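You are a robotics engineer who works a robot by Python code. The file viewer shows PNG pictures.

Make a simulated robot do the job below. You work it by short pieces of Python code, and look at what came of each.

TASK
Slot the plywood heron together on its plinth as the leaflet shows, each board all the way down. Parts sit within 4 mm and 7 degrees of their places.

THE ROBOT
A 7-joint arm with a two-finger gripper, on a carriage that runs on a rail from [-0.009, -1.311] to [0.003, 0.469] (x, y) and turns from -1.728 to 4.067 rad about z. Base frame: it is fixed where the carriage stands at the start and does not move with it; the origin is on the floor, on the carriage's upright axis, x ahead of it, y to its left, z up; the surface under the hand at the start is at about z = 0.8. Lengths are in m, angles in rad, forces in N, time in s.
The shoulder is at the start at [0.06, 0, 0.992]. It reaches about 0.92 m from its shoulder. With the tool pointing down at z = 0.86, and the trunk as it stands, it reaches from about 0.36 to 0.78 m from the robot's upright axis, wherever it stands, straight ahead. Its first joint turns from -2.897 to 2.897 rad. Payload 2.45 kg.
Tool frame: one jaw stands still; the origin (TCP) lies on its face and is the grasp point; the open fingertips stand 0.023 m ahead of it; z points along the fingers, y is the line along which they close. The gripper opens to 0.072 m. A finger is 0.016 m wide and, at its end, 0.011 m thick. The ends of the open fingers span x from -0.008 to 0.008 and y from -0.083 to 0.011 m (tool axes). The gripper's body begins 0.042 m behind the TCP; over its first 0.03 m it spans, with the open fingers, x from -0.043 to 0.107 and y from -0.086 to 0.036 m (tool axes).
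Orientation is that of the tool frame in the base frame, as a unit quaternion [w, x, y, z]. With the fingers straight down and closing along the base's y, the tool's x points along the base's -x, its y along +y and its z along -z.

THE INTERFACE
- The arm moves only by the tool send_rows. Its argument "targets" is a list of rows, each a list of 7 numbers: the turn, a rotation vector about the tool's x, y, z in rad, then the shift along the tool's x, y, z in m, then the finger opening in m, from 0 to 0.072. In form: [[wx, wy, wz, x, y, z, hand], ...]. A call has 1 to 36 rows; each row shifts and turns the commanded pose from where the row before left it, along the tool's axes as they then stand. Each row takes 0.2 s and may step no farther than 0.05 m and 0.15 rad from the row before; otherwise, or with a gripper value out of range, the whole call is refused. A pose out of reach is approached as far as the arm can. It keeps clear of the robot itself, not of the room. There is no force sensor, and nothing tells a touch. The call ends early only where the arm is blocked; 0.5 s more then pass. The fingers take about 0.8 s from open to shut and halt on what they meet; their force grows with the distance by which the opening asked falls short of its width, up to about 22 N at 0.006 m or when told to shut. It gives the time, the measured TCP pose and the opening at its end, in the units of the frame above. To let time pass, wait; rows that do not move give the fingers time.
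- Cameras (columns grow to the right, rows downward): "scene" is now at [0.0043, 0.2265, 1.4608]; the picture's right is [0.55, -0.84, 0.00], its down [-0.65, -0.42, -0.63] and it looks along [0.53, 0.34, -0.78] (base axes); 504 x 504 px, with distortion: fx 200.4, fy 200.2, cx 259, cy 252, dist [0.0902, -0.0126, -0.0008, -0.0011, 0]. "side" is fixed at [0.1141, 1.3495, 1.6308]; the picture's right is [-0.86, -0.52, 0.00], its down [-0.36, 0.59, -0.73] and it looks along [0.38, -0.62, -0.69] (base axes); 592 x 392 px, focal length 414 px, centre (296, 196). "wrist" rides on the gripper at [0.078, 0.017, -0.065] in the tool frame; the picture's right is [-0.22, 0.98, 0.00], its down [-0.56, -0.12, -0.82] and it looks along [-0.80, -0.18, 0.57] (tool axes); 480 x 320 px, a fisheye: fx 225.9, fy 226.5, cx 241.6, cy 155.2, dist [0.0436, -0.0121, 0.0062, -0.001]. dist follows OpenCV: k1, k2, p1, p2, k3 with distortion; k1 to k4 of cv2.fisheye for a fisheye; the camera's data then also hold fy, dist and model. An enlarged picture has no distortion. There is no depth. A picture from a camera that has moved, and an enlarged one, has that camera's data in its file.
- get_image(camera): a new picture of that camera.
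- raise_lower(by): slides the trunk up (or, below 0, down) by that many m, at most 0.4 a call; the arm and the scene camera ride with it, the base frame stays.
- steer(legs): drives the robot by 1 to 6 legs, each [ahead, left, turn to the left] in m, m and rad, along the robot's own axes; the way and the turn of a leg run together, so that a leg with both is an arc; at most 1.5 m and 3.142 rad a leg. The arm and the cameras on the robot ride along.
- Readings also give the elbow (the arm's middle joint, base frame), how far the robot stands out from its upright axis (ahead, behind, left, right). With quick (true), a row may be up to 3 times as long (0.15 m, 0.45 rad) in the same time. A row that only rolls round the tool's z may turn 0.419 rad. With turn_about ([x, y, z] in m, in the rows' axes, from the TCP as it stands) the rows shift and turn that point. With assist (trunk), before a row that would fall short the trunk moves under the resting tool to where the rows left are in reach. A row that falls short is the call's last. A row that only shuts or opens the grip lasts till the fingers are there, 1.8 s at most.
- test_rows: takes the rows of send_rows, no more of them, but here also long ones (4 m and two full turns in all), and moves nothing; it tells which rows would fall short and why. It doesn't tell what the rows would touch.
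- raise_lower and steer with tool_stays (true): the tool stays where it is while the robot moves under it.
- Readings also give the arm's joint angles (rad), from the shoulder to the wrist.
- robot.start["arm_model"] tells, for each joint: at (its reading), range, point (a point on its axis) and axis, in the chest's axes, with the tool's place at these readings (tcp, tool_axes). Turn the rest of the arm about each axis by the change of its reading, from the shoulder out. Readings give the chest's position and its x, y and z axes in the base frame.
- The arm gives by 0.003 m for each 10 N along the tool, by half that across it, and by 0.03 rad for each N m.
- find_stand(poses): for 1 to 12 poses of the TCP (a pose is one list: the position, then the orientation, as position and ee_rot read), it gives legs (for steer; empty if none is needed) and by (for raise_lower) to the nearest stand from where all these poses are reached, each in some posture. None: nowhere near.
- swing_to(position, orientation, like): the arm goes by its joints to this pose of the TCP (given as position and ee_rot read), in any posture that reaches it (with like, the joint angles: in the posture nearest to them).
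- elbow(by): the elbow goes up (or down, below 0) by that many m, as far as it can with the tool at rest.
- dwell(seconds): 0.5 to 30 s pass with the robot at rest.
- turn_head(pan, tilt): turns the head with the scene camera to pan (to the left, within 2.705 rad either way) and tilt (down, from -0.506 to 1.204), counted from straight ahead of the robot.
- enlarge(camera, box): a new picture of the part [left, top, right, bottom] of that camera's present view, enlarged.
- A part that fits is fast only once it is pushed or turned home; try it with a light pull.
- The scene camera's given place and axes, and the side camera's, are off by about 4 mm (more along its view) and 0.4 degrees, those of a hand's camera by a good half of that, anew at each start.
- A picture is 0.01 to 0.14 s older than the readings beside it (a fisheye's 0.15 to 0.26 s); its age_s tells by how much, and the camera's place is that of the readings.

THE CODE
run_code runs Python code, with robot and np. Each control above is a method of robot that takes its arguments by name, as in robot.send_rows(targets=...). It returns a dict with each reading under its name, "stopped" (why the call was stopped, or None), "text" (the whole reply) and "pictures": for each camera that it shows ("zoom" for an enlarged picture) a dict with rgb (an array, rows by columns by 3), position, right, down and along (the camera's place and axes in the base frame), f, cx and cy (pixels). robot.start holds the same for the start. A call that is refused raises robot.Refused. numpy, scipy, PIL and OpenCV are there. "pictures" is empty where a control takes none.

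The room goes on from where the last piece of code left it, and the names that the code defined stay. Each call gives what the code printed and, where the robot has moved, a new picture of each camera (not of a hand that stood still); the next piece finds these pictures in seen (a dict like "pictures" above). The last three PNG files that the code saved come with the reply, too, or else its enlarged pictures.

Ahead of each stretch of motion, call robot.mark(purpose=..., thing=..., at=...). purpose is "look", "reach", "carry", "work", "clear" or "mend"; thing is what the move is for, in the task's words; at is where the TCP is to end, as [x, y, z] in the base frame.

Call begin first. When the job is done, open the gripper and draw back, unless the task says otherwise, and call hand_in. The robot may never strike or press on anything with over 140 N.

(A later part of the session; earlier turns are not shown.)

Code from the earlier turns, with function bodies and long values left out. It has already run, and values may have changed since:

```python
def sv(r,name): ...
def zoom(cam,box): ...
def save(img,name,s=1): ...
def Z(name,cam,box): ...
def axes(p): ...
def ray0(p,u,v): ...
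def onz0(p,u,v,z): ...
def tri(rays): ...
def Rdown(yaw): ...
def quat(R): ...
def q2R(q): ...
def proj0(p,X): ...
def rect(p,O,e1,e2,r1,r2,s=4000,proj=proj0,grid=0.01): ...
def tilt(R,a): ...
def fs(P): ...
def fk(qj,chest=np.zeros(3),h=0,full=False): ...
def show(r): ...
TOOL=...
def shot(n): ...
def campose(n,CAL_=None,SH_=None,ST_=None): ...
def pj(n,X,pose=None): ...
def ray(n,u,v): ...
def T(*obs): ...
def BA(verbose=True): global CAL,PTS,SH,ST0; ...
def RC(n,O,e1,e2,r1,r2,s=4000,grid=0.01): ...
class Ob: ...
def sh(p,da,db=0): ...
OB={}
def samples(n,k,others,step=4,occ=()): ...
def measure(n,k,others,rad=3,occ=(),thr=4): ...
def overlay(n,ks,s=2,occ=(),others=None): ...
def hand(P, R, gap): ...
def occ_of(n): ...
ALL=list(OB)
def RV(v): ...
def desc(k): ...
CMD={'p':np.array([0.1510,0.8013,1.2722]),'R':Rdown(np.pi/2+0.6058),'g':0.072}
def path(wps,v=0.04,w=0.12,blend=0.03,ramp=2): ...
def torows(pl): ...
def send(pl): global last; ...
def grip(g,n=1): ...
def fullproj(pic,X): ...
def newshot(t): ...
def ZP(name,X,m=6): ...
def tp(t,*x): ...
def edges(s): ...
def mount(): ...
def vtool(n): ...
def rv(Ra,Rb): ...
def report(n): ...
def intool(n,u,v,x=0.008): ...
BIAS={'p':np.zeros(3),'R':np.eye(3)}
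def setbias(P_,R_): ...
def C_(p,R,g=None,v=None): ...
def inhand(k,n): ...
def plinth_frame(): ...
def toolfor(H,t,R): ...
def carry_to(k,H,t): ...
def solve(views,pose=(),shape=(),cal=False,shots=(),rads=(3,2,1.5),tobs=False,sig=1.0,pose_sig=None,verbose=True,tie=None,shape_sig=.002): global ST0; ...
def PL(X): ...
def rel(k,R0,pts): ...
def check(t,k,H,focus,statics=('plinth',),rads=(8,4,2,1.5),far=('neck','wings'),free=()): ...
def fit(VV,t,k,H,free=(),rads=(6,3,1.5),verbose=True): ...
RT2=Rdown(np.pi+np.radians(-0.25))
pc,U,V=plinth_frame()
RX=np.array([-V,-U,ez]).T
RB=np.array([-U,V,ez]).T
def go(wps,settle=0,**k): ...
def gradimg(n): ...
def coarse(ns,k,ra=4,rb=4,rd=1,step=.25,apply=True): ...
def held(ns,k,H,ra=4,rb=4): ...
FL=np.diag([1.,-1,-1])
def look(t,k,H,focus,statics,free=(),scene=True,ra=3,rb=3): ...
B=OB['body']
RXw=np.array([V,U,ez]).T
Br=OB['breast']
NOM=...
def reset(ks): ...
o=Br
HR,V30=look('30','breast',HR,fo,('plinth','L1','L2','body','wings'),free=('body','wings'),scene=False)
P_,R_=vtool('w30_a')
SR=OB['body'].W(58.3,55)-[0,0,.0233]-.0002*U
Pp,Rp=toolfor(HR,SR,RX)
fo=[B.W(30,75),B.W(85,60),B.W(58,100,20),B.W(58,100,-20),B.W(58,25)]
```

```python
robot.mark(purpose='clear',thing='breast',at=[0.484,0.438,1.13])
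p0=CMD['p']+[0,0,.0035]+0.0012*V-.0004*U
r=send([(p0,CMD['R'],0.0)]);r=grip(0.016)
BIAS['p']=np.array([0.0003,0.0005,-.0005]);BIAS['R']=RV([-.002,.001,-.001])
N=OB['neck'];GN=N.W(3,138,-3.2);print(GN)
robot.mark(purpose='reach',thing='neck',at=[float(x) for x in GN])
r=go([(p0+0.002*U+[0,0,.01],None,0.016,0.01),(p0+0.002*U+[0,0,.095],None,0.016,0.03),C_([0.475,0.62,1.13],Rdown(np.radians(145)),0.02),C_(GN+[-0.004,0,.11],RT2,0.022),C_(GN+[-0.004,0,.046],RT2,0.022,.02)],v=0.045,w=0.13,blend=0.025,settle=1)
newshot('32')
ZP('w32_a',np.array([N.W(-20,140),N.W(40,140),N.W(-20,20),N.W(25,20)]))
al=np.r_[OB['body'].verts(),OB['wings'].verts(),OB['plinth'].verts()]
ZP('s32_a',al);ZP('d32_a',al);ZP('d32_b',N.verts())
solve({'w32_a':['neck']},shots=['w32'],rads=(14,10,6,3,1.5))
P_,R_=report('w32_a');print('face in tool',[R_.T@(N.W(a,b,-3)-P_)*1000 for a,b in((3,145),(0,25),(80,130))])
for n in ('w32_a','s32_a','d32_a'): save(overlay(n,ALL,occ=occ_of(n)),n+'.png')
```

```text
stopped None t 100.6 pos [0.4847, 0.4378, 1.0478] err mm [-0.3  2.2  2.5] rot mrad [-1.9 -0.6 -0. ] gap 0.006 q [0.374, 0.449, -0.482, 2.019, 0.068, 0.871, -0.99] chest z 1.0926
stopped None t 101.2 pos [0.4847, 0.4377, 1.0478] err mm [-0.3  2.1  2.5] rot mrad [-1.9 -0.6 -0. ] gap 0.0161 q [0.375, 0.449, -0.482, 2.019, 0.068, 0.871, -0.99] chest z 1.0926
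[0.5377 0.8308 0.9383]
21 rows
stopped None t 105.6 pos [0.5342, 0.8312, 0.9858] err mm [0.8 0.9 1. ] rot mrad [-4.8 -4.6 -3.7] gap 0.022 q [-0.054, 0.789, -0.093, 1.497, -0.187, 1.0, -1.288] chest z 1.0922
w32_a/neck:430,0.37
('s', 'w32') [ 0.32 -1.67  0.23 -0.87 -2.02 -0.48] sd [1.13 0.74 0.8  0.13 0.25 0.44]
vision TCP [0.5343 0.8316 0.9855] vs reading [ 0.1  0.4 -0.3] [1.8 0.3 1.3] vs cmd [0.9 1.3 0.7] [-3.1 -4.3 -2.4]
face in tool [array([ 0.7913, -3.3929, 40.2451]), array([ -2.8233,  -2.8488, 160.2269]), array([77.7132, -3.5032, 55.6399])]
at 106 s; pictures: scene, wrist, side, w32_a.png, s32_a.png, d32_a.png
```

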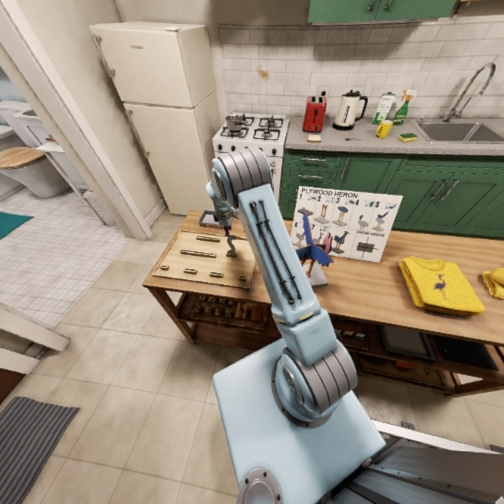

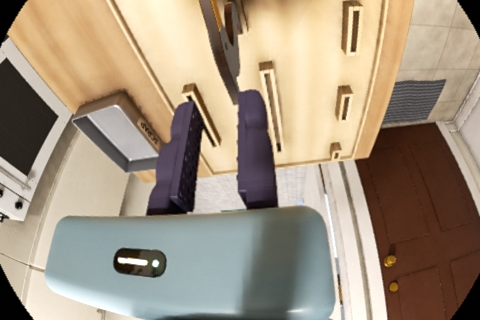

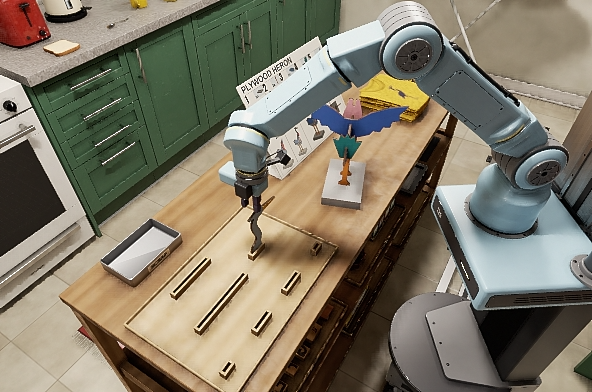

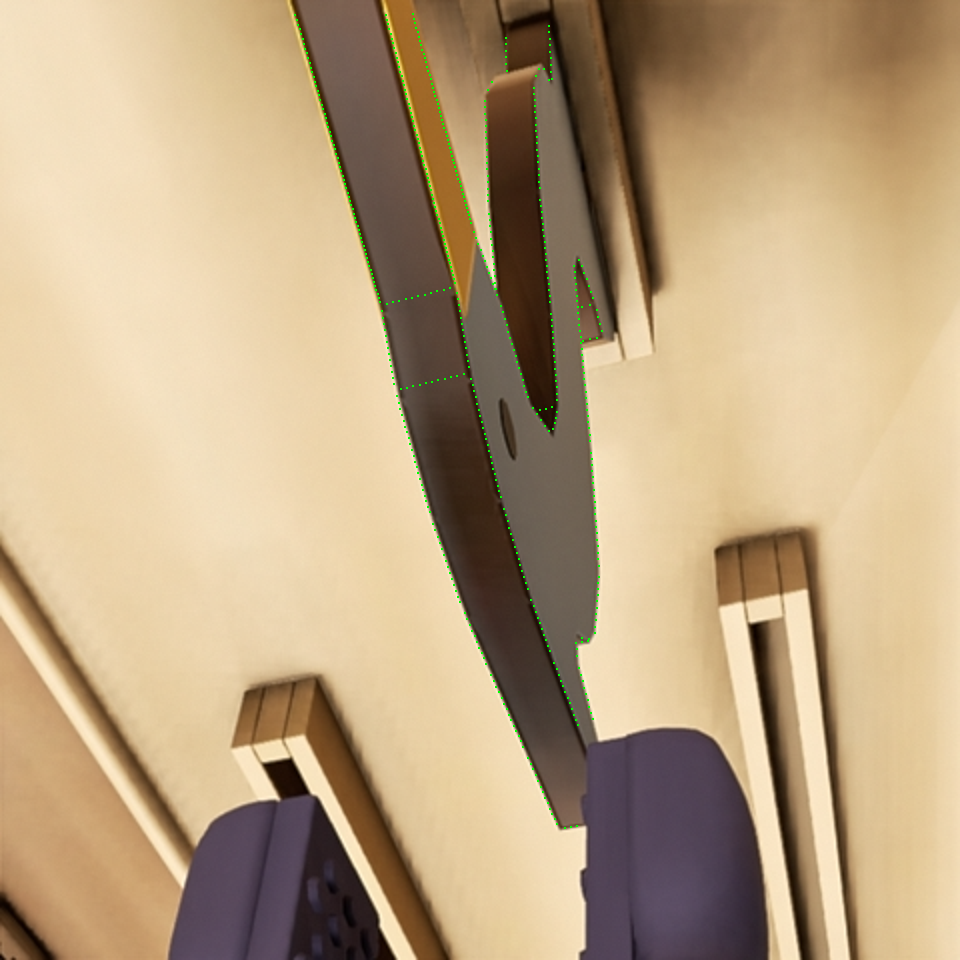

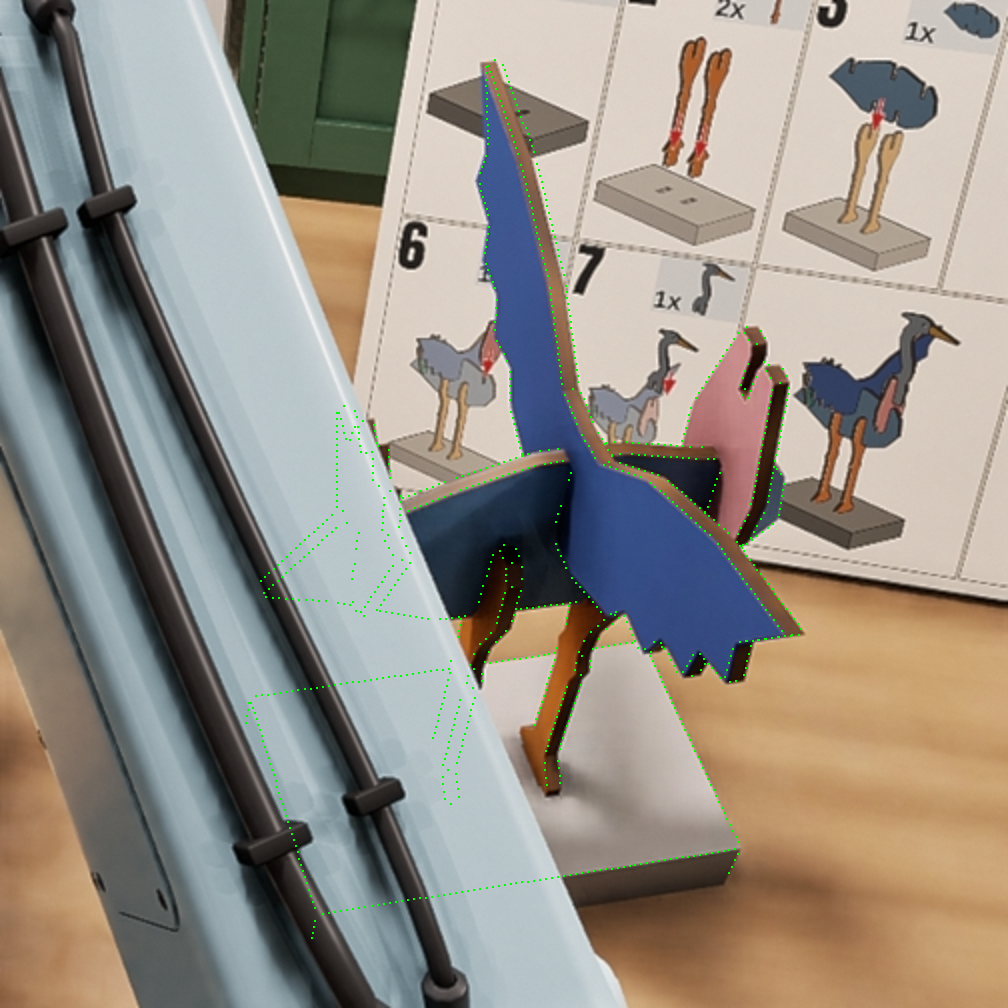

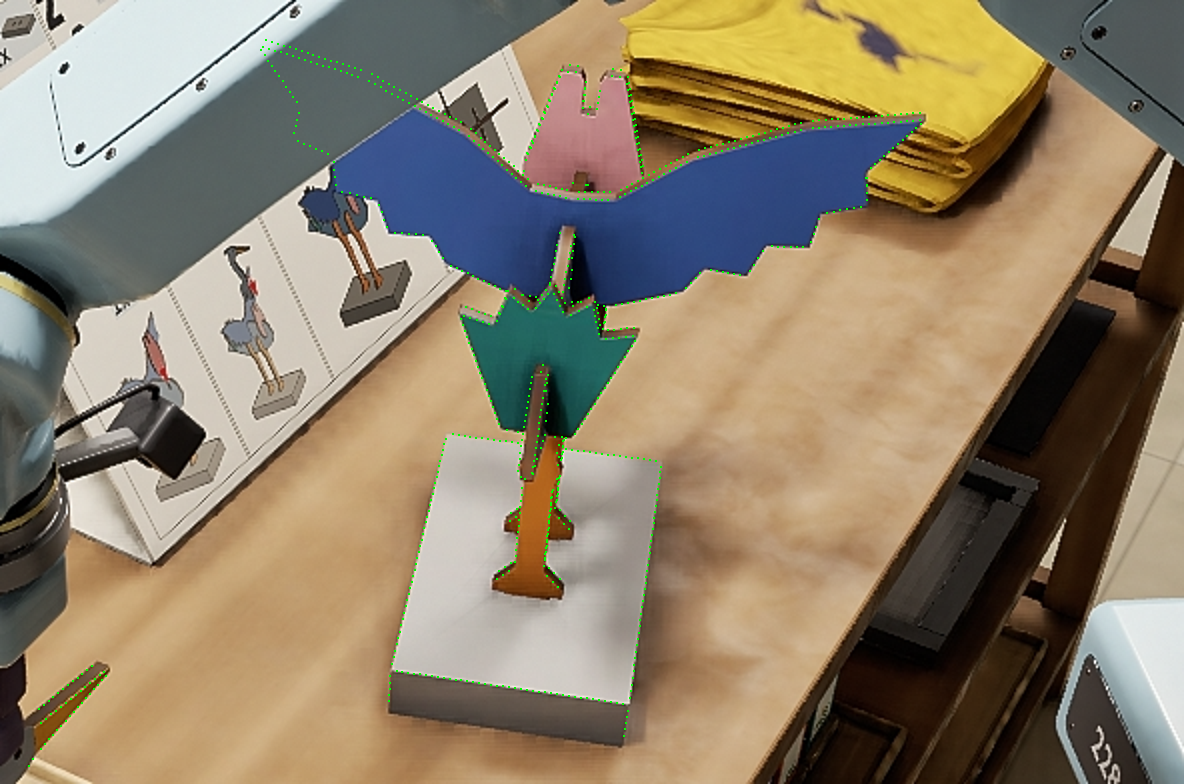

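```python
NOM['breast']=(RX,pc-.0581*U+[0,0,.1437]);reset(NOM)
Z('d32_c','side',[310,85,400,145])
solve({'s32_a':['plinth']},shots=['s32'],verbose=False)
ks=['body','wings','breast','L1'];ps={k:[.01]*3+[.001]*3 for k in NOM}
solve({'s32_a':ks,'d32_a':ks,'d32_c':ks},pose=ks,pose_sig=ps,rads=(3,1.5),verbose=False)
rel('body',RB,[(-75,46.2),(0,63.2),(58.3,55)]);rel('breast',RX,[(0,23.3),(0,71)]);rel('wings',RXw,[(0,22.6)])
setbias(P_,R_)
r=go([C_(GN+[-.0015,0,.022],RT2,0.018),C_(GN,RT2,0.018)],v=0.016)
r=grip(0.0)
newshot('33');ZP('w33_a',np.array([N.W(0,120),N.W(40,140),N.W(-20,20),N.W(25,20)]))
HN=(TOOL['33'][1].T@(N.t-TOOL['33'][0]),TOOL['33'][1].T@N.R);print(HN);HN[0][1]=-.003
HN=held(['w33_a'],'neck',HN)
save(overlay('w33_a',ALL,occ=occ_of('w33_a')),'a.png')
```

```text
body rot about U,V,z (mrad) [ 1.1 -0.6 -8.1] pts [[75.33, 0.53, 158.2], [0.34, -0.07, 175.25], [-57.96, -0.55, 167.09]]
breast rot about U,V,z (mrad) [-4.6 -3.5 -7.7] pts [[-58.19, -0.07, 167.39], [-58.02, -0.29, 215.09]]
wings rot about U,V,z (mrad) [-1.5  3.   1.4] pts [[0.31, 0.02, 175.12]]
5 rows
stopped None t 107.1 pos [0.5376, 0.832, 0.9372] err mm [ 0.8  2.5 -0.4] rot mrad [-8.7 -1.5 -2.3] gap 0.0177 q [-0.04, 0.871, -0.077, 1.499, -0.157, 0.909, -1.267] chest z 1.0922
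stopped None t 107.6 pos [0.5377, 0.8321, 0.9372] err mm [ 0.9  2.6 -0.4] rot mrad [-8.7 -1.5 -2.3] gap 0.0062 q [-0.04, 0.871, -0.077, 1.499, -0.157, 0.908, -1.267] chest z 1.0922
(array([-0.003 , -0.0037,  0.1368]), array([[ 1.    , -0.0008,  0.0098],
       [-0.0008, -1.    ,  0.0037],
       [ 0.0098, -0.0037, -0.9999]]))
coarse [-0.5   0.5   1.25]
w33_a/neck:534,0.16
('p', 'neck') [2.5  0.7  1.36 0.62 0.18 0.53] sd [0.84 2.82 1.12 0.25 0.08 0.21]
neck in hand [ -2.9   -3.68 135.07] 
 [[ 0.9999 -0.0021  0.0105]
 [-0.0022 -1.      0.0062]
 [ 0.0104 -0.0062 -0.9999]]
at 108 s; pictures: scene, wrist, side, a.png
```

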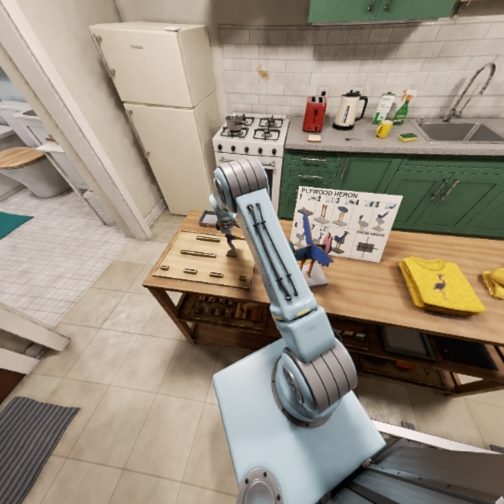

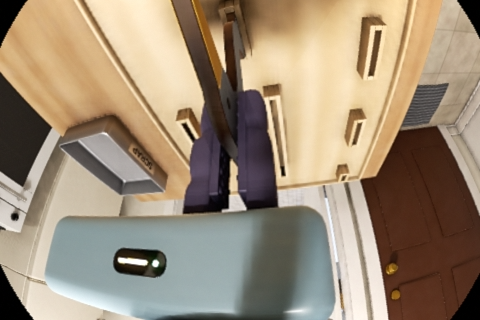

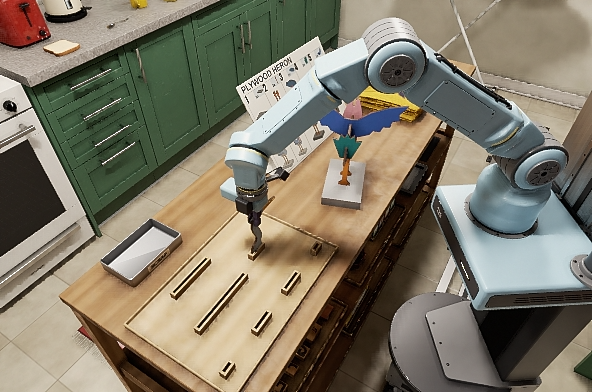

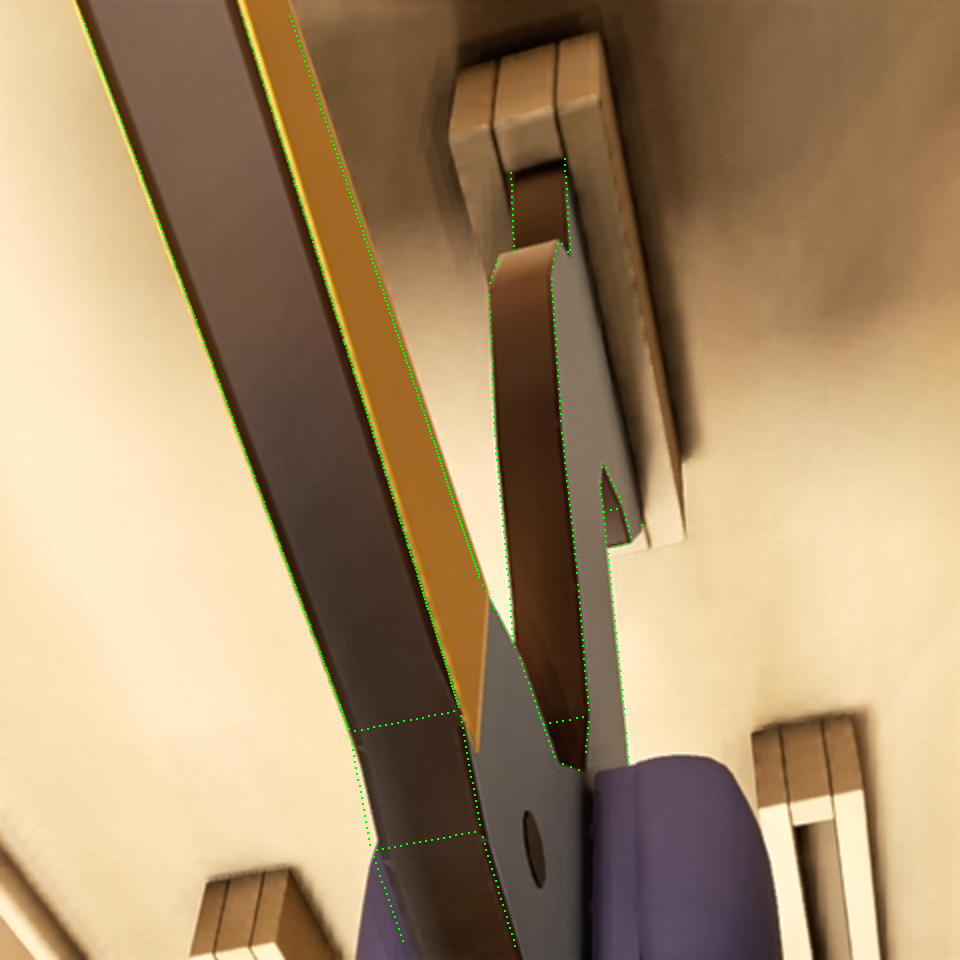

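```python
robot.mark(purpose='carry',thing='neck',at=[0.483,0.428,1.155])
r=go([(CMD['p']+[0,0,.027],None,None,.009),(CMD['p']+[0,0,.055],None,None,.018)],ramp=1,blend=0,settle=1)
newshot('34');carry_to('neck',HN,'34');o=N;o.zmin=o.t[2]+.025
ZP('w34_a',np.array([N.W(0,120),N.W(40,140),N.W(-20,0),N.W(25,0)]));ZP('d34_a',o.verts());ZP('s34_a',o.verts())
print(coarse(['d34_a','s34_a'],'neck',4,5,3,.5));solve({'d34_a':['neck'],'s34_a':['neck']},pose=['neck'],pose_sig={'neck':[.004]*3+[.003]*3});print(desc('neck'))
save(np.hstack([RC(n,o.W(0,0,-3),o.R[:,0],o.R[:,2],(-.04,.04),(-.005,.095),7000) for n in('s34_a','d34_a')]),'b.png');print(np.round(o.v*1000,1).tolist())
```

```text
7 rows
stopped None t 109.3 pos [0.5381, 0.83, 0.9938] err mm [1.3 0.5 1.2] rot mrad [-8.7 -1.5 -2.3] gap 0.0062 q [-0.051, 0.787, -0.098, 1.475, -0.19, 1.04, -1.312] chest z 1.0925
[-0.5   0.25 -2.  ]
d34_a/neck:125,0.12 s34_a/neck:136,0.22
('p', 'neck') [-4.76 -0.99 -1.03 -0.36 -0.47  0.  ] sd [1.5  1.89 2.12 0.17 0.14 0.15]
neck t=[0.5412 0.833  0.8567] yaw(normal)=-0.18 up=[ 0.0014 -0.0038  1.    ]
[[-21.1, 22.2], [-18.0, 31.4], [-12.5, 42.5], [-7.7, 43.2], [2.7, 52.4], [4.4, 58.5], [-6.4, 84.5], [-11.6, 103.3], [-9.5, 119.6], [-1.7, 130.1], [-2.6, 133.1], [-18.9, 134.6], [-19.0, 138.6], [-5.6, 141.7], [6.5, 144.8], [14.2, 146.5], [22.5, 146.4], [31.7, 144.0], [36.0, 139.7], [86.4, 130.4], [87.1, 128.0], [34.8, 125.8], [27.4, 122.2], [17.6, 120.8], [9.8, 112.2], [8.3, 103.3], [12.6, 90.2], [18.9, 77.0], [23.9, 58.6], [22.0, 46.2], [17.5, 39.0], [21.1, 22.1], [17.5, 4.0], [-17.5, 4.0]]
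at 109 s; pictures: scene, wrist, side, b.png
```

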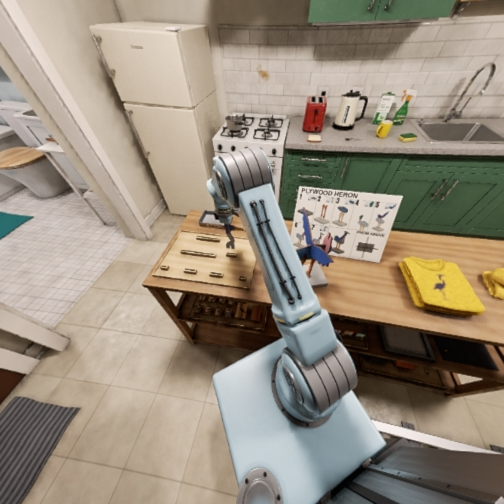

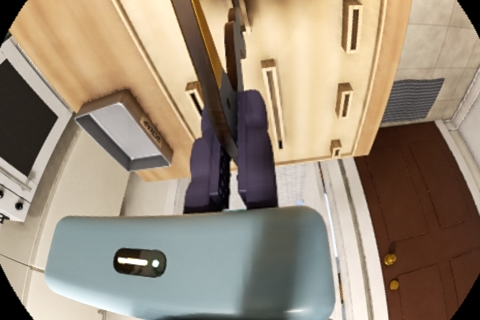

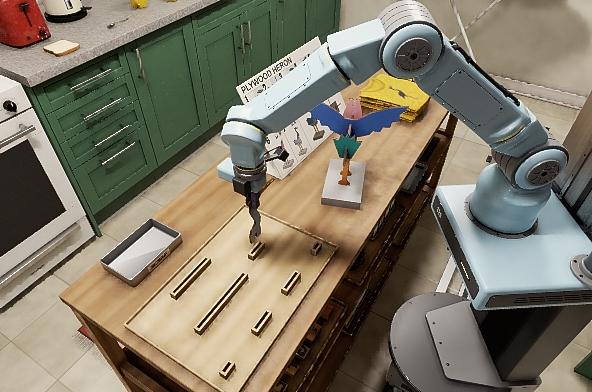

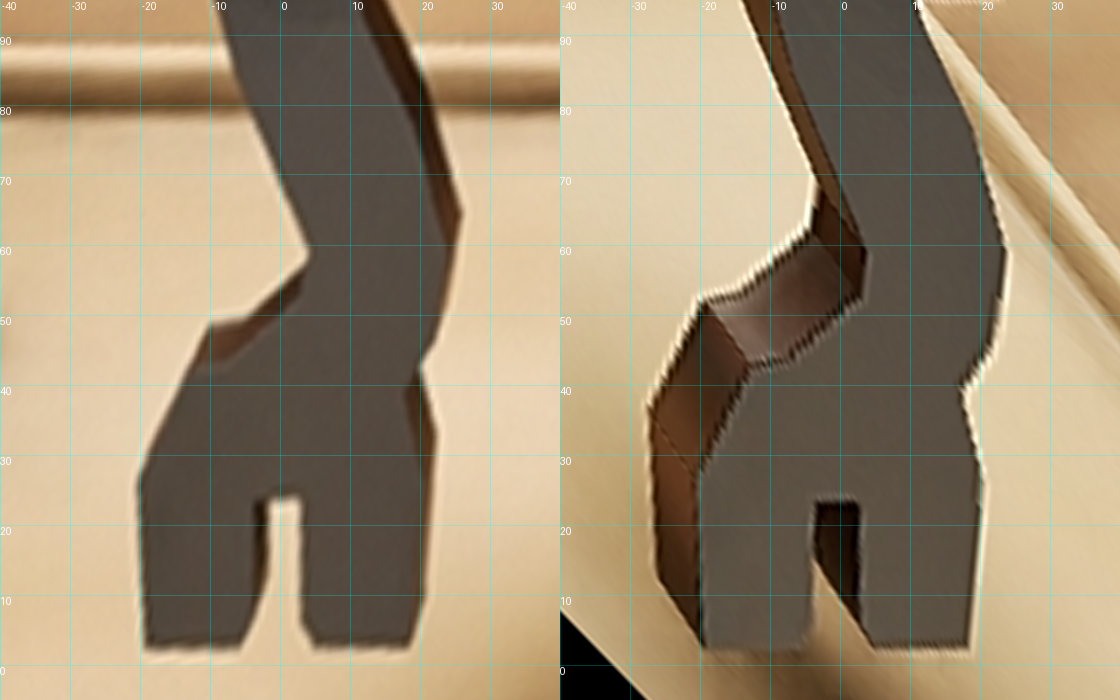

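```python
o=N;o.v=np.r_[np.array([(-20.5,26.5)])/1000,o.v[2:31],np.array([(20.2,26.5),(18.5,2.6),(5,2.6),(2.9,7),(2.9,23.7),(-3.7,23.7),(-3.7,7),(-5.8,2.6),(-19.3,2.6)])/1000];o.zmin=None
ss=np.full(o.v.shape,.0002);ss[30:]=.0007;ss[0]=.0007
solve({'d34_a':['neck'],'s34_a':['neck']},pose=['neck'],shape=['neck'],shape_sig={'neck':ss},pose_sig={'neck':[.004]*3+[.001]*3},rads=(2,1.5),verbose=False);print(np.round(o.v[30:]*1000,1).tolist())
sa=o.v[33:37,0].mean()*1000;sb=o.v[34:36,1].mean()*1000;print(sa,sb)
HN=held(['w34_a'],'neck',HN,2,2)
SN=OB['breast'].W(0,71)-RB@np.array([sa,0,sb])/1000
Pp,Rp=toolfor(HN,SN,RB);print(Pp)
BIAS['p']=np.array([.001,.0003,0.0005]);BIAS['R']=RV([-.002,0,0])
robot.mark(purpose='carry',thing='neck',at=[float(x) for x in Pp])
r=go([([0.525,0.78,1.13],None),C_([0.495,0.63,1.245],Rp),C_(Pp+[0,0,.095],Rp),C_(Pp+[0,0,.047],Rp,None,0.02)],v=0.045,w=0.13,blend=0.02,settle=1)
fo=[Br.W(-25,45),Br.W(25,45),Br.W(0,130,25),Br.W(0,130,-25)]
HN,V35=look('35','neck',HN,fo,('plinth','L1','L2','body','wings','breast'),free=('body','wings','breast'),scene=False)
rel('neck',RB,[(sa,2.6),(sa,sb)]);rel('breast',RX,[(0,91),(0,71)])
for n in ('w35_c','d35_b','s35_a'): save(overlay(n,ALL,occ=occ_of(n)),n+'.png')
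```

```text
[[20.3, 26.5], [18.6, 2.5], [4.8, 2.4], [2.8, 7.0], [2.9, 23.7], [-3.7, 23.6], [-3.9, 7.0], [-5.8, 2.5], [-19.4, 2.4]]
-0.47803331071513494 23.63394215565188
coarse [ 0.5 -0.5  1. ]
w34_a/neck:658,0.31
('p', 'neck') [-0.57  0.77 -0.6   0.01 -0.17  0.79] sd [0.66 2.09 1.04 0.17 0.05 0.2 ]
neck in hand [ -2.36  -3.   133.29] 
 [[ 0.9999 -0.0015  0.0112]
 [-0.0016 -1.      0.0056]
 [ 0.0112 -0.0056 -0.9999]]
[0.4836 0.4301 1.1504]
18 rows
stopped None t 113.0 pos [0.4823, 0.4318, 1.1985] err mm [-0.3  2.   1.6] rot mrad [-3.5 -3.9 -0.9] gap 0.0062 q [0.572, 0.222, -0.225, 1.782, -0.34, 1.346, -2.489] chest z 1.0925
coarse [0.   0.   0.25]
w35_a/neck:675,0.40 w35_c/neck:591,0.38
('p', 'neck') [-2.64  7.03  1.83 -0.28 -0.17 -0.88] sd [0.41 1.3  0.78 0.07 0.02 0.14]
neck in hand [ -2.65  -2.83 133.92] 
 [[ 0.9998 -0.0034  0.0183]
 [-0.0034 -1.      0.0029]
 [ 0.0182 -0.003  -0.9998]]
w35_a/neck:670,0.38 w35_a/plinth:107,0.20 w35_a/L1:50,0.13 w35_a/L2:22,0.83 w35_a/body:139,0.44 w35_a/wings:173,0.16 w35_a/breast:201,0.30 w35_b/neck:585,0.36 w35_b/plinth:72,0.16 w35_b/L1:28,0.10 w35_b/L2:15,0.42 w35_b/body:123,0.37 w35_b/wings:252,0.19 w35_b/breast:133,0.21 w35_c/neck:579,0.38 w35_c/plinth:64,0.15 w35_c/L1:24,0.18 w35_c/L2:11,0.15 w35_c/body:105,0.30 w35_c/wings:268,0.20 w35_c/breast:117,0.20 d35_a/plinth:241,0.11 d35_a/L1:51,0.33 d35_a/L2:109,0.34 d35_a/body:54,0.35 d35_b/neck:155,0.35 d35_b/body:7,0.11 d35_b/wings:280,0.25 d35_b/breast:95,0.28 d35_c/neck:153,0.28 d35_c/body:24,0.22 d35_c/wings:362,0.26 d35_c/breast:159,0.30
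('s', 'w35') [-0.31  0.66  1.15 -1.3   0.57 -0.85] sd [0.92 0.46 0.58 0.09 0.29 0.23]
('p', 'neck') [ 0.48 -1.63  0.99 -0.7  -0.07 -0.59] sd [0.4  1.43 0.88 0.14 0.03 0.22]
('p', 'body') [-1.48 -4.74 -0.51  0.16 -0.07 -0.09] sd [1.33 3.07 0.78 0.3  0.09 0.17]
('p', 'wings') [-2.21 -0.43  1.56  0.01 -0.04  0.16] sd [1.13 0.5  0.79 0.06 0.08 0.06]
('p', 'breast') [-3.8  -2.69 -7.29  0.35 -0.66  0.25] sd [1.62 1.47 2.68 0.1  0.11 0.09]
vision TCP [0.4836 0.4305 1.1998] vs reading [ 1.3 -1.3  1.3] [1.5 2.1 1.5] vs cmd [1.  0.7 2.8] [-2.  -1.8  0.7]
neck in hand [ -2.66  -2.82 133.94] 
 [[ 0.9998 -0.0042  0.0195]
 [-0.0042 -1.      0.003 ]
 [ 0.0195 -0.0031 -0.9998]]
neck rot about U,V,z (mrad) [0.8 7.7 3.3] pts [[-57.44, -0.08, 242.75], [-57.6, -0.06, 263.78]]
breast rot about U,V,z (mrad) [ -1.9   0.4 -14.9] pts [[-57.64, -0.49, 235.33], [-57.64, -0.45, 215.33]]
at 113 s; pictures: scene, wrist, side, w35_c.png, d35_b.png, s35_a.png
```

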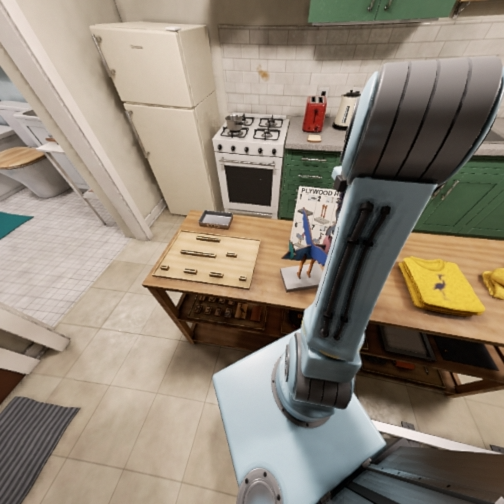

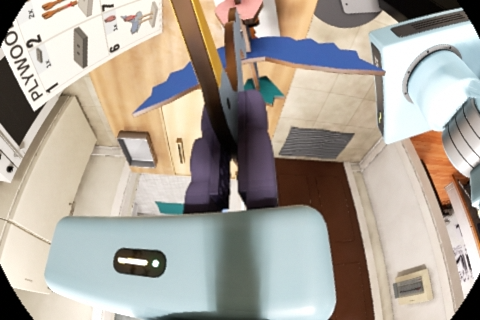

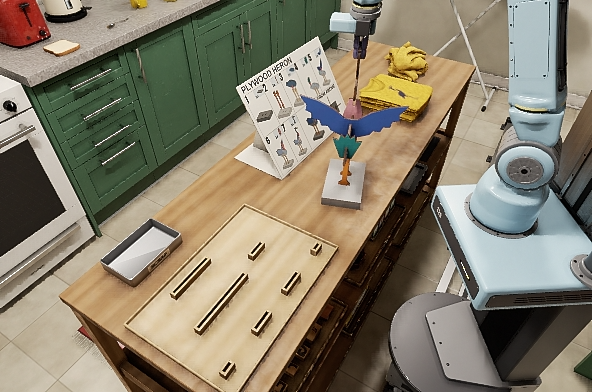

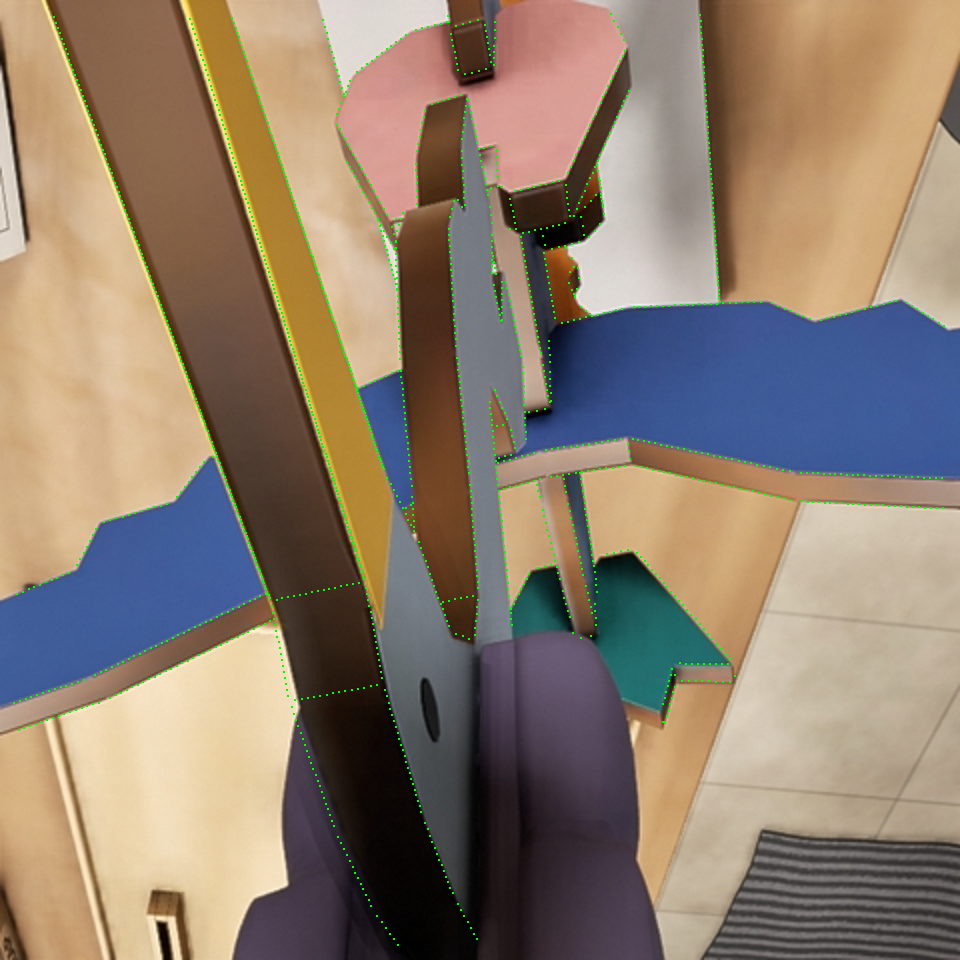

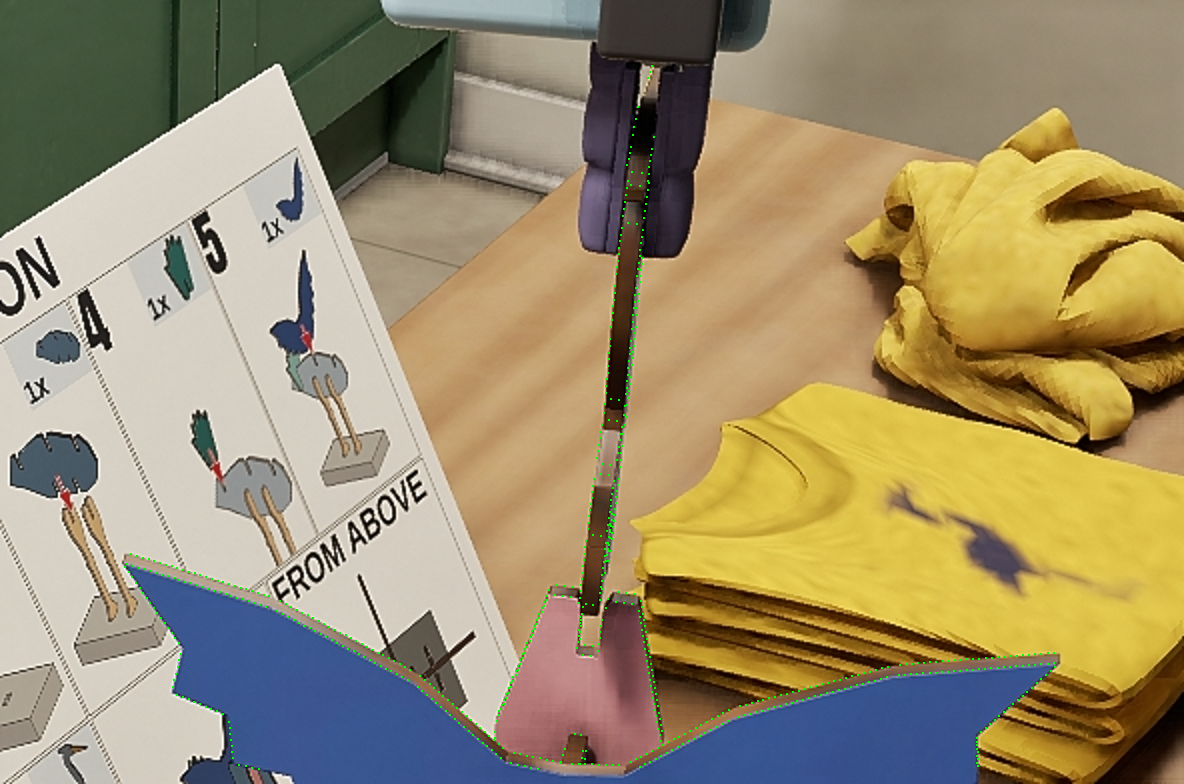

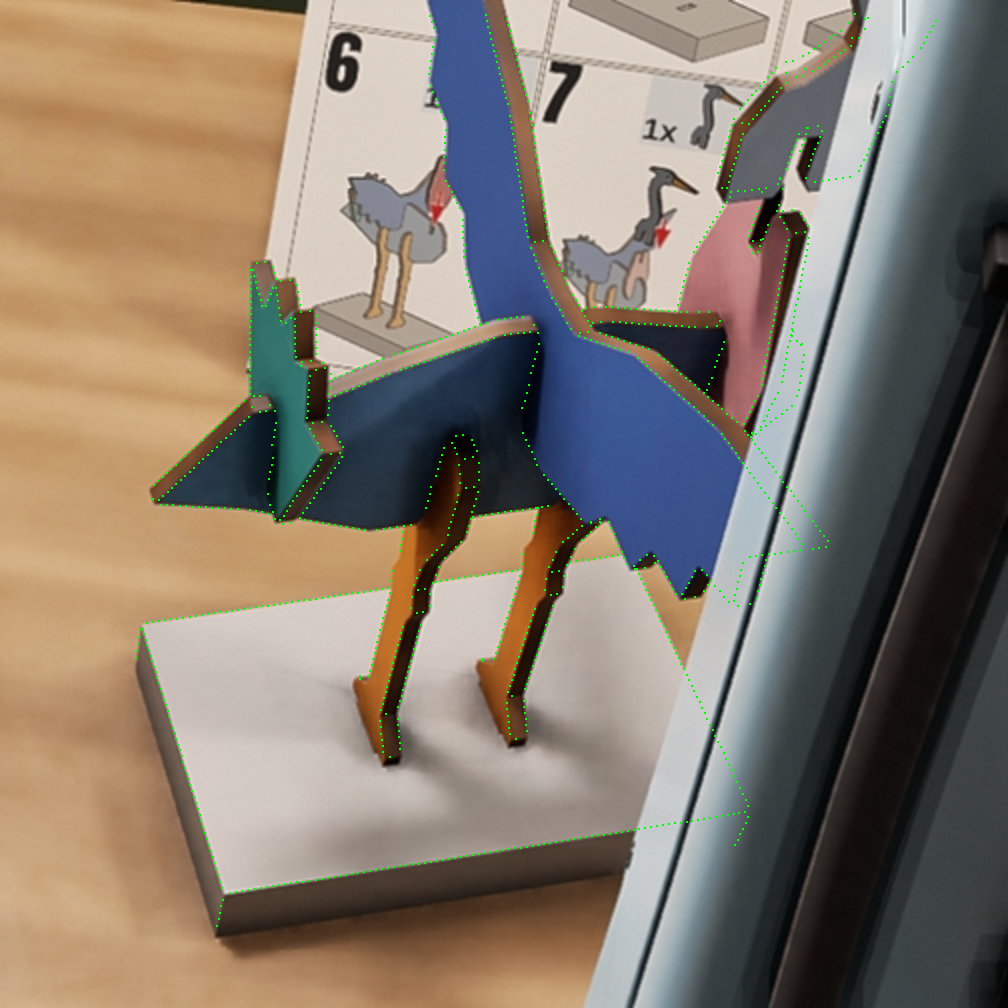

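```python
ZP('s35_b',np.array(fo))
_samples=samples;LIM={}
def samples(n,k,others,step=4,occ=()):
    S=_samples(n,k,others,step,occ)
    if S is None: return None
    ok=np.ones(len(S[0]),bool)
    if (n[0],k) in LIM: ok&=((S[2]-OB[k].t)@OB[k].R)[:,2]<LIM[n[0],k]
    if n in MASK: ok&=MASK[n](S[2])
    return (S[0][ok],S[1][ok],S[2][ok],S[3][ok],S[4]) if ok.any() else None
def m35(X):
    uv=pj('s35_a',X)*2;return uv[:,0]<(866-0.283*uv[:,1])-8
MASK={'s35_a':m35,'s35_b':m35};LIM['w','neck']=0.112
N.t=N.t-[0,0,.0025]
ks=['neck','breast','body','wings','plinth','L1','L2'];V35['s35_a']=ks;V35['s35_b']=ks
print(coarse(['s35_a','s35_b','d35_b','w35_a'],'neck',3,3,1))
solve(V35,pose=['neck','body','wings','breast'],shots=['w35','s35'],rads=(4,2.5,1.5),pose_sig={m:[.01]*3+[.001]*3 for m in('body','wings','breast')})
report('w35_a');HN=inhand('neck','w35_a');rel('neck',RB,[(sa,2.6),(sa,sb)]);rel('breast',RX,[(0,91),(0,71)])
for n in ('w35_a','d35_b','s35_b'): save(overlay(n,ALL,occ=occ_of(n)),n+'.png')
```

```text
[-0.5   0.25 -1.25]
w35_a/neck:336,0.30 w35_a/plinth:106,0.15 w35_a/L1:49,0.41 w35_a/L2:21,0.83 w35_a/body:136,0.69 w35_a/wings:175,0.16 w35_a/breast:204,0.32 w35_b/neck:244,0.24 w35_b/plinth:72,0.16 w35_b/L1:28,0.24 w35_b/L2:14,0.51 w35_b/body:126,0.46 w35_b/wings:253,0.19 w35_b/breast:137,0.25 w35_c/neck:203,0.24 w35_c/plinth:64,0.18 w35_c/L1:26,0.21 w35_c/L2:10,0.18 w35_c/body:109,0.30 w35_c/wings:266,0.20 w35_c/breast:117,0.23 d35_a/plinth:241,0.11 d35_a/L1:51,0.33 d35_a/L2:109,0.34 d35_a/body:53,0.40 d35_b/neck:161,0.32 d35_b/body:7,0.13 d35_b/wings:280,0.24 d35_b/breast:96,0.27 d35_c/neck:171,0.24 d35_c/body:24,0.17 d35_c/wings:362,0.25 d35_c/breast:159,0.31 s35_a/neck:66,0.26 s35_a/breast:33,0.11 s35_a/body:164,0.17 s35_a/wings:199,0.20 s35_a/plinth:153,0.10 s35_a/L1:70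,0.14 s35_a/L2:97,0.15 s35_b/neck:135,0.22 s35_b/breast:39,0.23 s35_b/body:119,0.14 s35_b/wings:302,0.18 s35_b/plinth:40,0.06 s35_b/L1:56,0.15 s35_b/L2:78,0.13
('s', 'w35') [-1.62 -0.34  1.14 -0.95  0.35 -1.44] sd [0.74 0.41 0.5  0.08 0.24 0.23]
('s', 's35') [ 0.03  0.03 -0.6  -0.16  0.01  0.08] sd [0.29 0.33 0.39 0.28 0.25 0.26]
('p', 'neck') [ -2.61 -13.69   0.74   0.78  -0.38   0.48] sd [0.49 1.3  1.19 0.11 0.03 0.11]
('p', 'body') [-0.7   3.83 -0.31 -0.21 -0.09  0.17] sd [1.1  1.63 0.78 0.14 0.08 0.09]
('p', 'wings') [ 0.33  0.17  0.14 -0.04 -0.04 -0.04] sd [0.83 0.46 0.61 0.06 0.06 0.05]
('p', 'breast') [-2.8  -1.2  -6.47  0.14 -0.07 -0.14] sd [1.54 1.4  2.66 0.1  0.11 0.08]
vision TCP [0.4834 0.43   1.2   ] vs reading [ 1.1 -1.8  1.5] [2.9 1.7 0.7] vs cmd [0.8 0.2 3.1] [-0.6 -2.2 -0.2]
neck in hand [ -2.72  -2.94 137.48] 
 [[ 1.     -0.0058  0.0046]
 [-0.0058 -1.     -0.0004]
 [ 0.0046  0.0004 -1.    ]]
neck rot about U,V,z (mrad) [ 3.4 -6.   4. ] pts [[-57.68, -0.21, 239.47], [-57.55, -0.14, 260.5]]
breast rot about U,V,z (mrad) [ -0.7   3.2 -21.4] pts [[-57.83, -0.52, 235.19], [-57.77, -0.51, 215.19]]
at 113 s; pictures: w35_a.png, d35_b.png, s35_b.png
```

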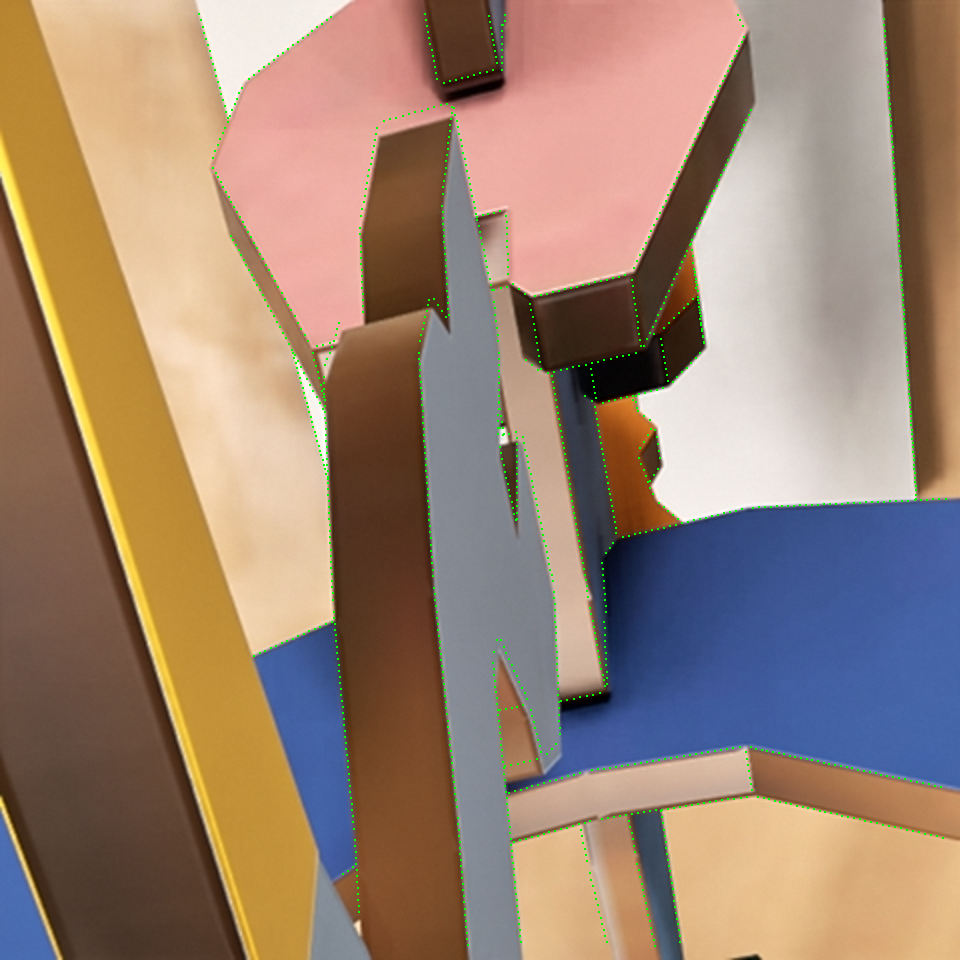

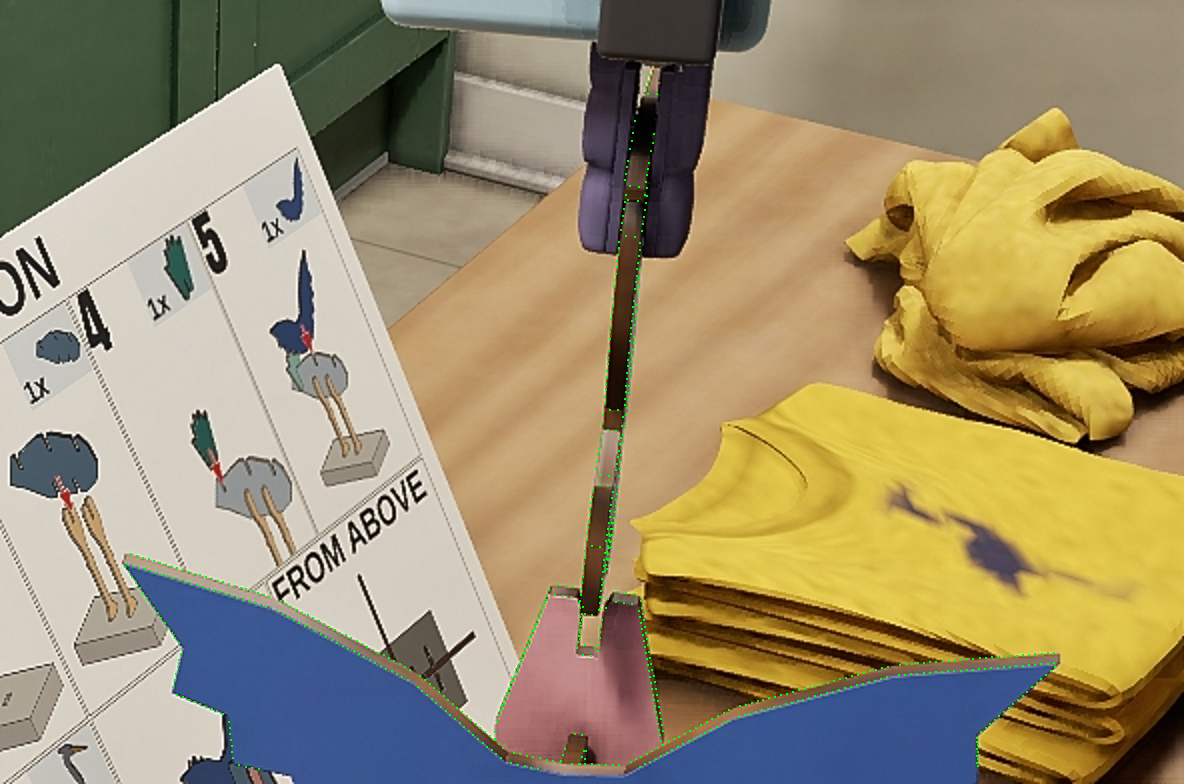

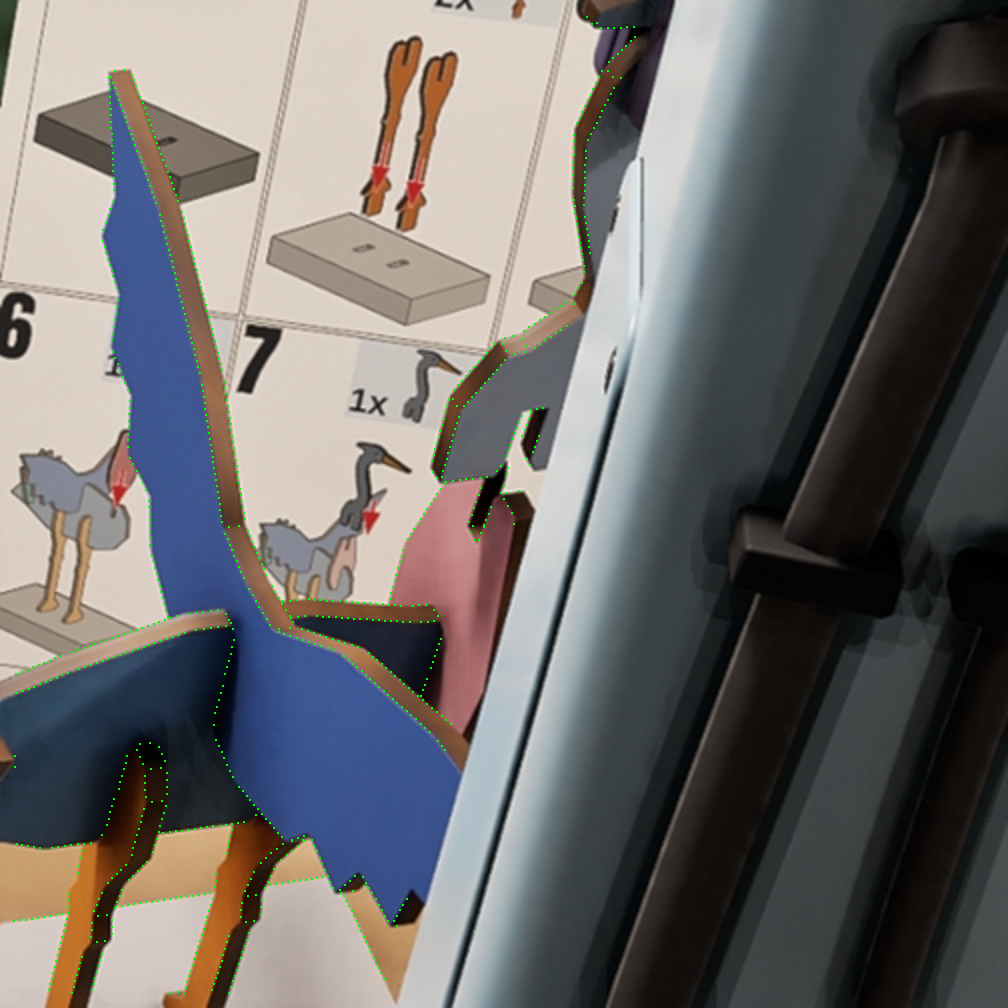

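```python
last=robot.dwell(seconds=0.5);print(last['position'])
newshot('36')
ZP('w36_a',np.array(fo));ZP('w36_b',np.r_[OB['plinth'].verts(),fo]);ZP('d36_b',np.r_[N.verts(),fo]);ZP('s36_b',np.array(fo));ZP('s36_a',np.r_[fo,OB['body'].verts(),OB['plinth'].verts()])
MASK['s36_a']=MASK['s36_b']=m35
st=['plinth','L1','L2','body','wings','breast']
P_,R_=vtool('w36_a');N.t=P_+R_@HN[0]
solve({'w36_a':st,'w36_b':st},shots=['w36'],rads=(12,7,3,2),verbose=False)
P_,R_=report('w36_a');N.t=P_+R_@np.array([-.0035,-.0029,.136]);N.R=R_@HN[1]
V36={n:st+['neck'] for n in('w36_a','w36_b','d36_b','s36_a','s36_b')}
solve(V36,pose=['neck','body','wings','breast'],shots=['w36','s36'],rads=(5,3,1.5),pose_sig={m:[.01]*3+[.001]*3 for m in('body','wings','breast')})
report('w36_a');HN=inhand('neck','w36_a');rel('neck',RB,[(sa,2.6),(sa,sb)]);rel('breast',RX,[(0,91),(0,71)])
for n in ('w36_a','s36_b'): save(overlay(n,ALL,occ=occ_of(n)),n+'.png')
```

```text
[0.4823, 0.4319, 1.199]
vision TCP [0.4832 0.4297 1.198 ] vs reading [ 0.9 -2.2 -1. ] [2.2 0.6 0.5] vs cmd [ 0.6 -0.2  1.1] [-1.3 -3.3 -0.4]
w36_a/plinth:106,0.15 w36_a/L1:49,0.18 w36_a/L2:22,0.55 w36_a/body:137,0.53 w36_a/wings:176,0.15 w36_a/breast:216,0.36 w36_a/neck:368,0.18 w36_b/plinth:72,0.16 w36_b/L1:28,0.19 w36_b/L2:12,0.16 w36_b/body:124,0.37 w36_b/wings:252,0.17 w36_b/breast:142,0.25 w36_b/neck:258,0.19 d36_b/body:6,0.20 d36_b/wings:282,0.24 d36_b/breast:100,0.27 d36_b/neck:163,0.25 s36_a/plinth:153,0.09 s36_a/L1:70,0.13 s36_a/L2:96,0.14 s36_a/body:162,0.17 s36_a/wings:201,0.20 s36_a/breast:35,0.26 s36_a/neck:63,0.20 s36_b/plinth:40,0.10 s36_b/L1:56,0.15 s36_b/L2:79,0.13 s36_b/body:117,0.15 s36_b/wings:304,0.18 s36_b/breast:41,0.15 s36_b/neck:130,0.17
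('s', 'w36') [ 0.32 -0.52  1.26 -0.92 -1.32 -0.48] sd [0.73 0.51 0.57 0.1  0.23 0.23]
('s', 's36') [ 0.27  0.06 -0.41 -0.1   0.25  0.28] sd [0.29 0.33 0.42 0.28 0.25 0.27]
('p', 'neck') [ 0.13  0.37 -0.93  0.48  0.19  0.72] sd [0.46 1.21 1.29 0.1  0.05 0.12]
('p', 'body') [-0.12 -0.35 -0.08  0.04  0.11 -0.23] sd [1.23 2.11 1.3  0.18 0.09 0.12]
('p', 'wings') [-2.04  0.57 -1.45  0.03 -0.04  0.06] sd [0.89 0.62 0.67 0.09 0.07 0.06]
('p', 'breast') [ 2.22  2.16  1.02 -0.25  0.13  0.18] sd [1.65 1.68 3.13 0.12 0.12 0.12]
vision TCP [0.4834 0.4298 1.1985] vs reading [ 1.1 -2.1 -0.5] [1.  0.9 0.1] vs cmd [ 0.8 -0.   1.5] [-2.5 -3.  -0.7]
neck in hand [ -3.11  -2.96 135.73] 
 [[ 1.     -0.0051  0.006 ]
 [-0.0051 -1.      0.0004]
 [ 0.006  -0.0005 -1.    ]]
neck rot about U,V,z (mrad) [ 2.5 -6.7  2.9] pts [[-57.74, -0.26, 239.64], [-57.6, -0.21, 260.67]]
breast rot about U,V,z (mrad) [ -2.9   0.9 -20.4] pts [[-57.76, -0.47, 235.38], [-57.74, -0.41, 215.38]]
at 114 s; pictures: scene, wrist, side, w36_a.png, s36_b.png
```

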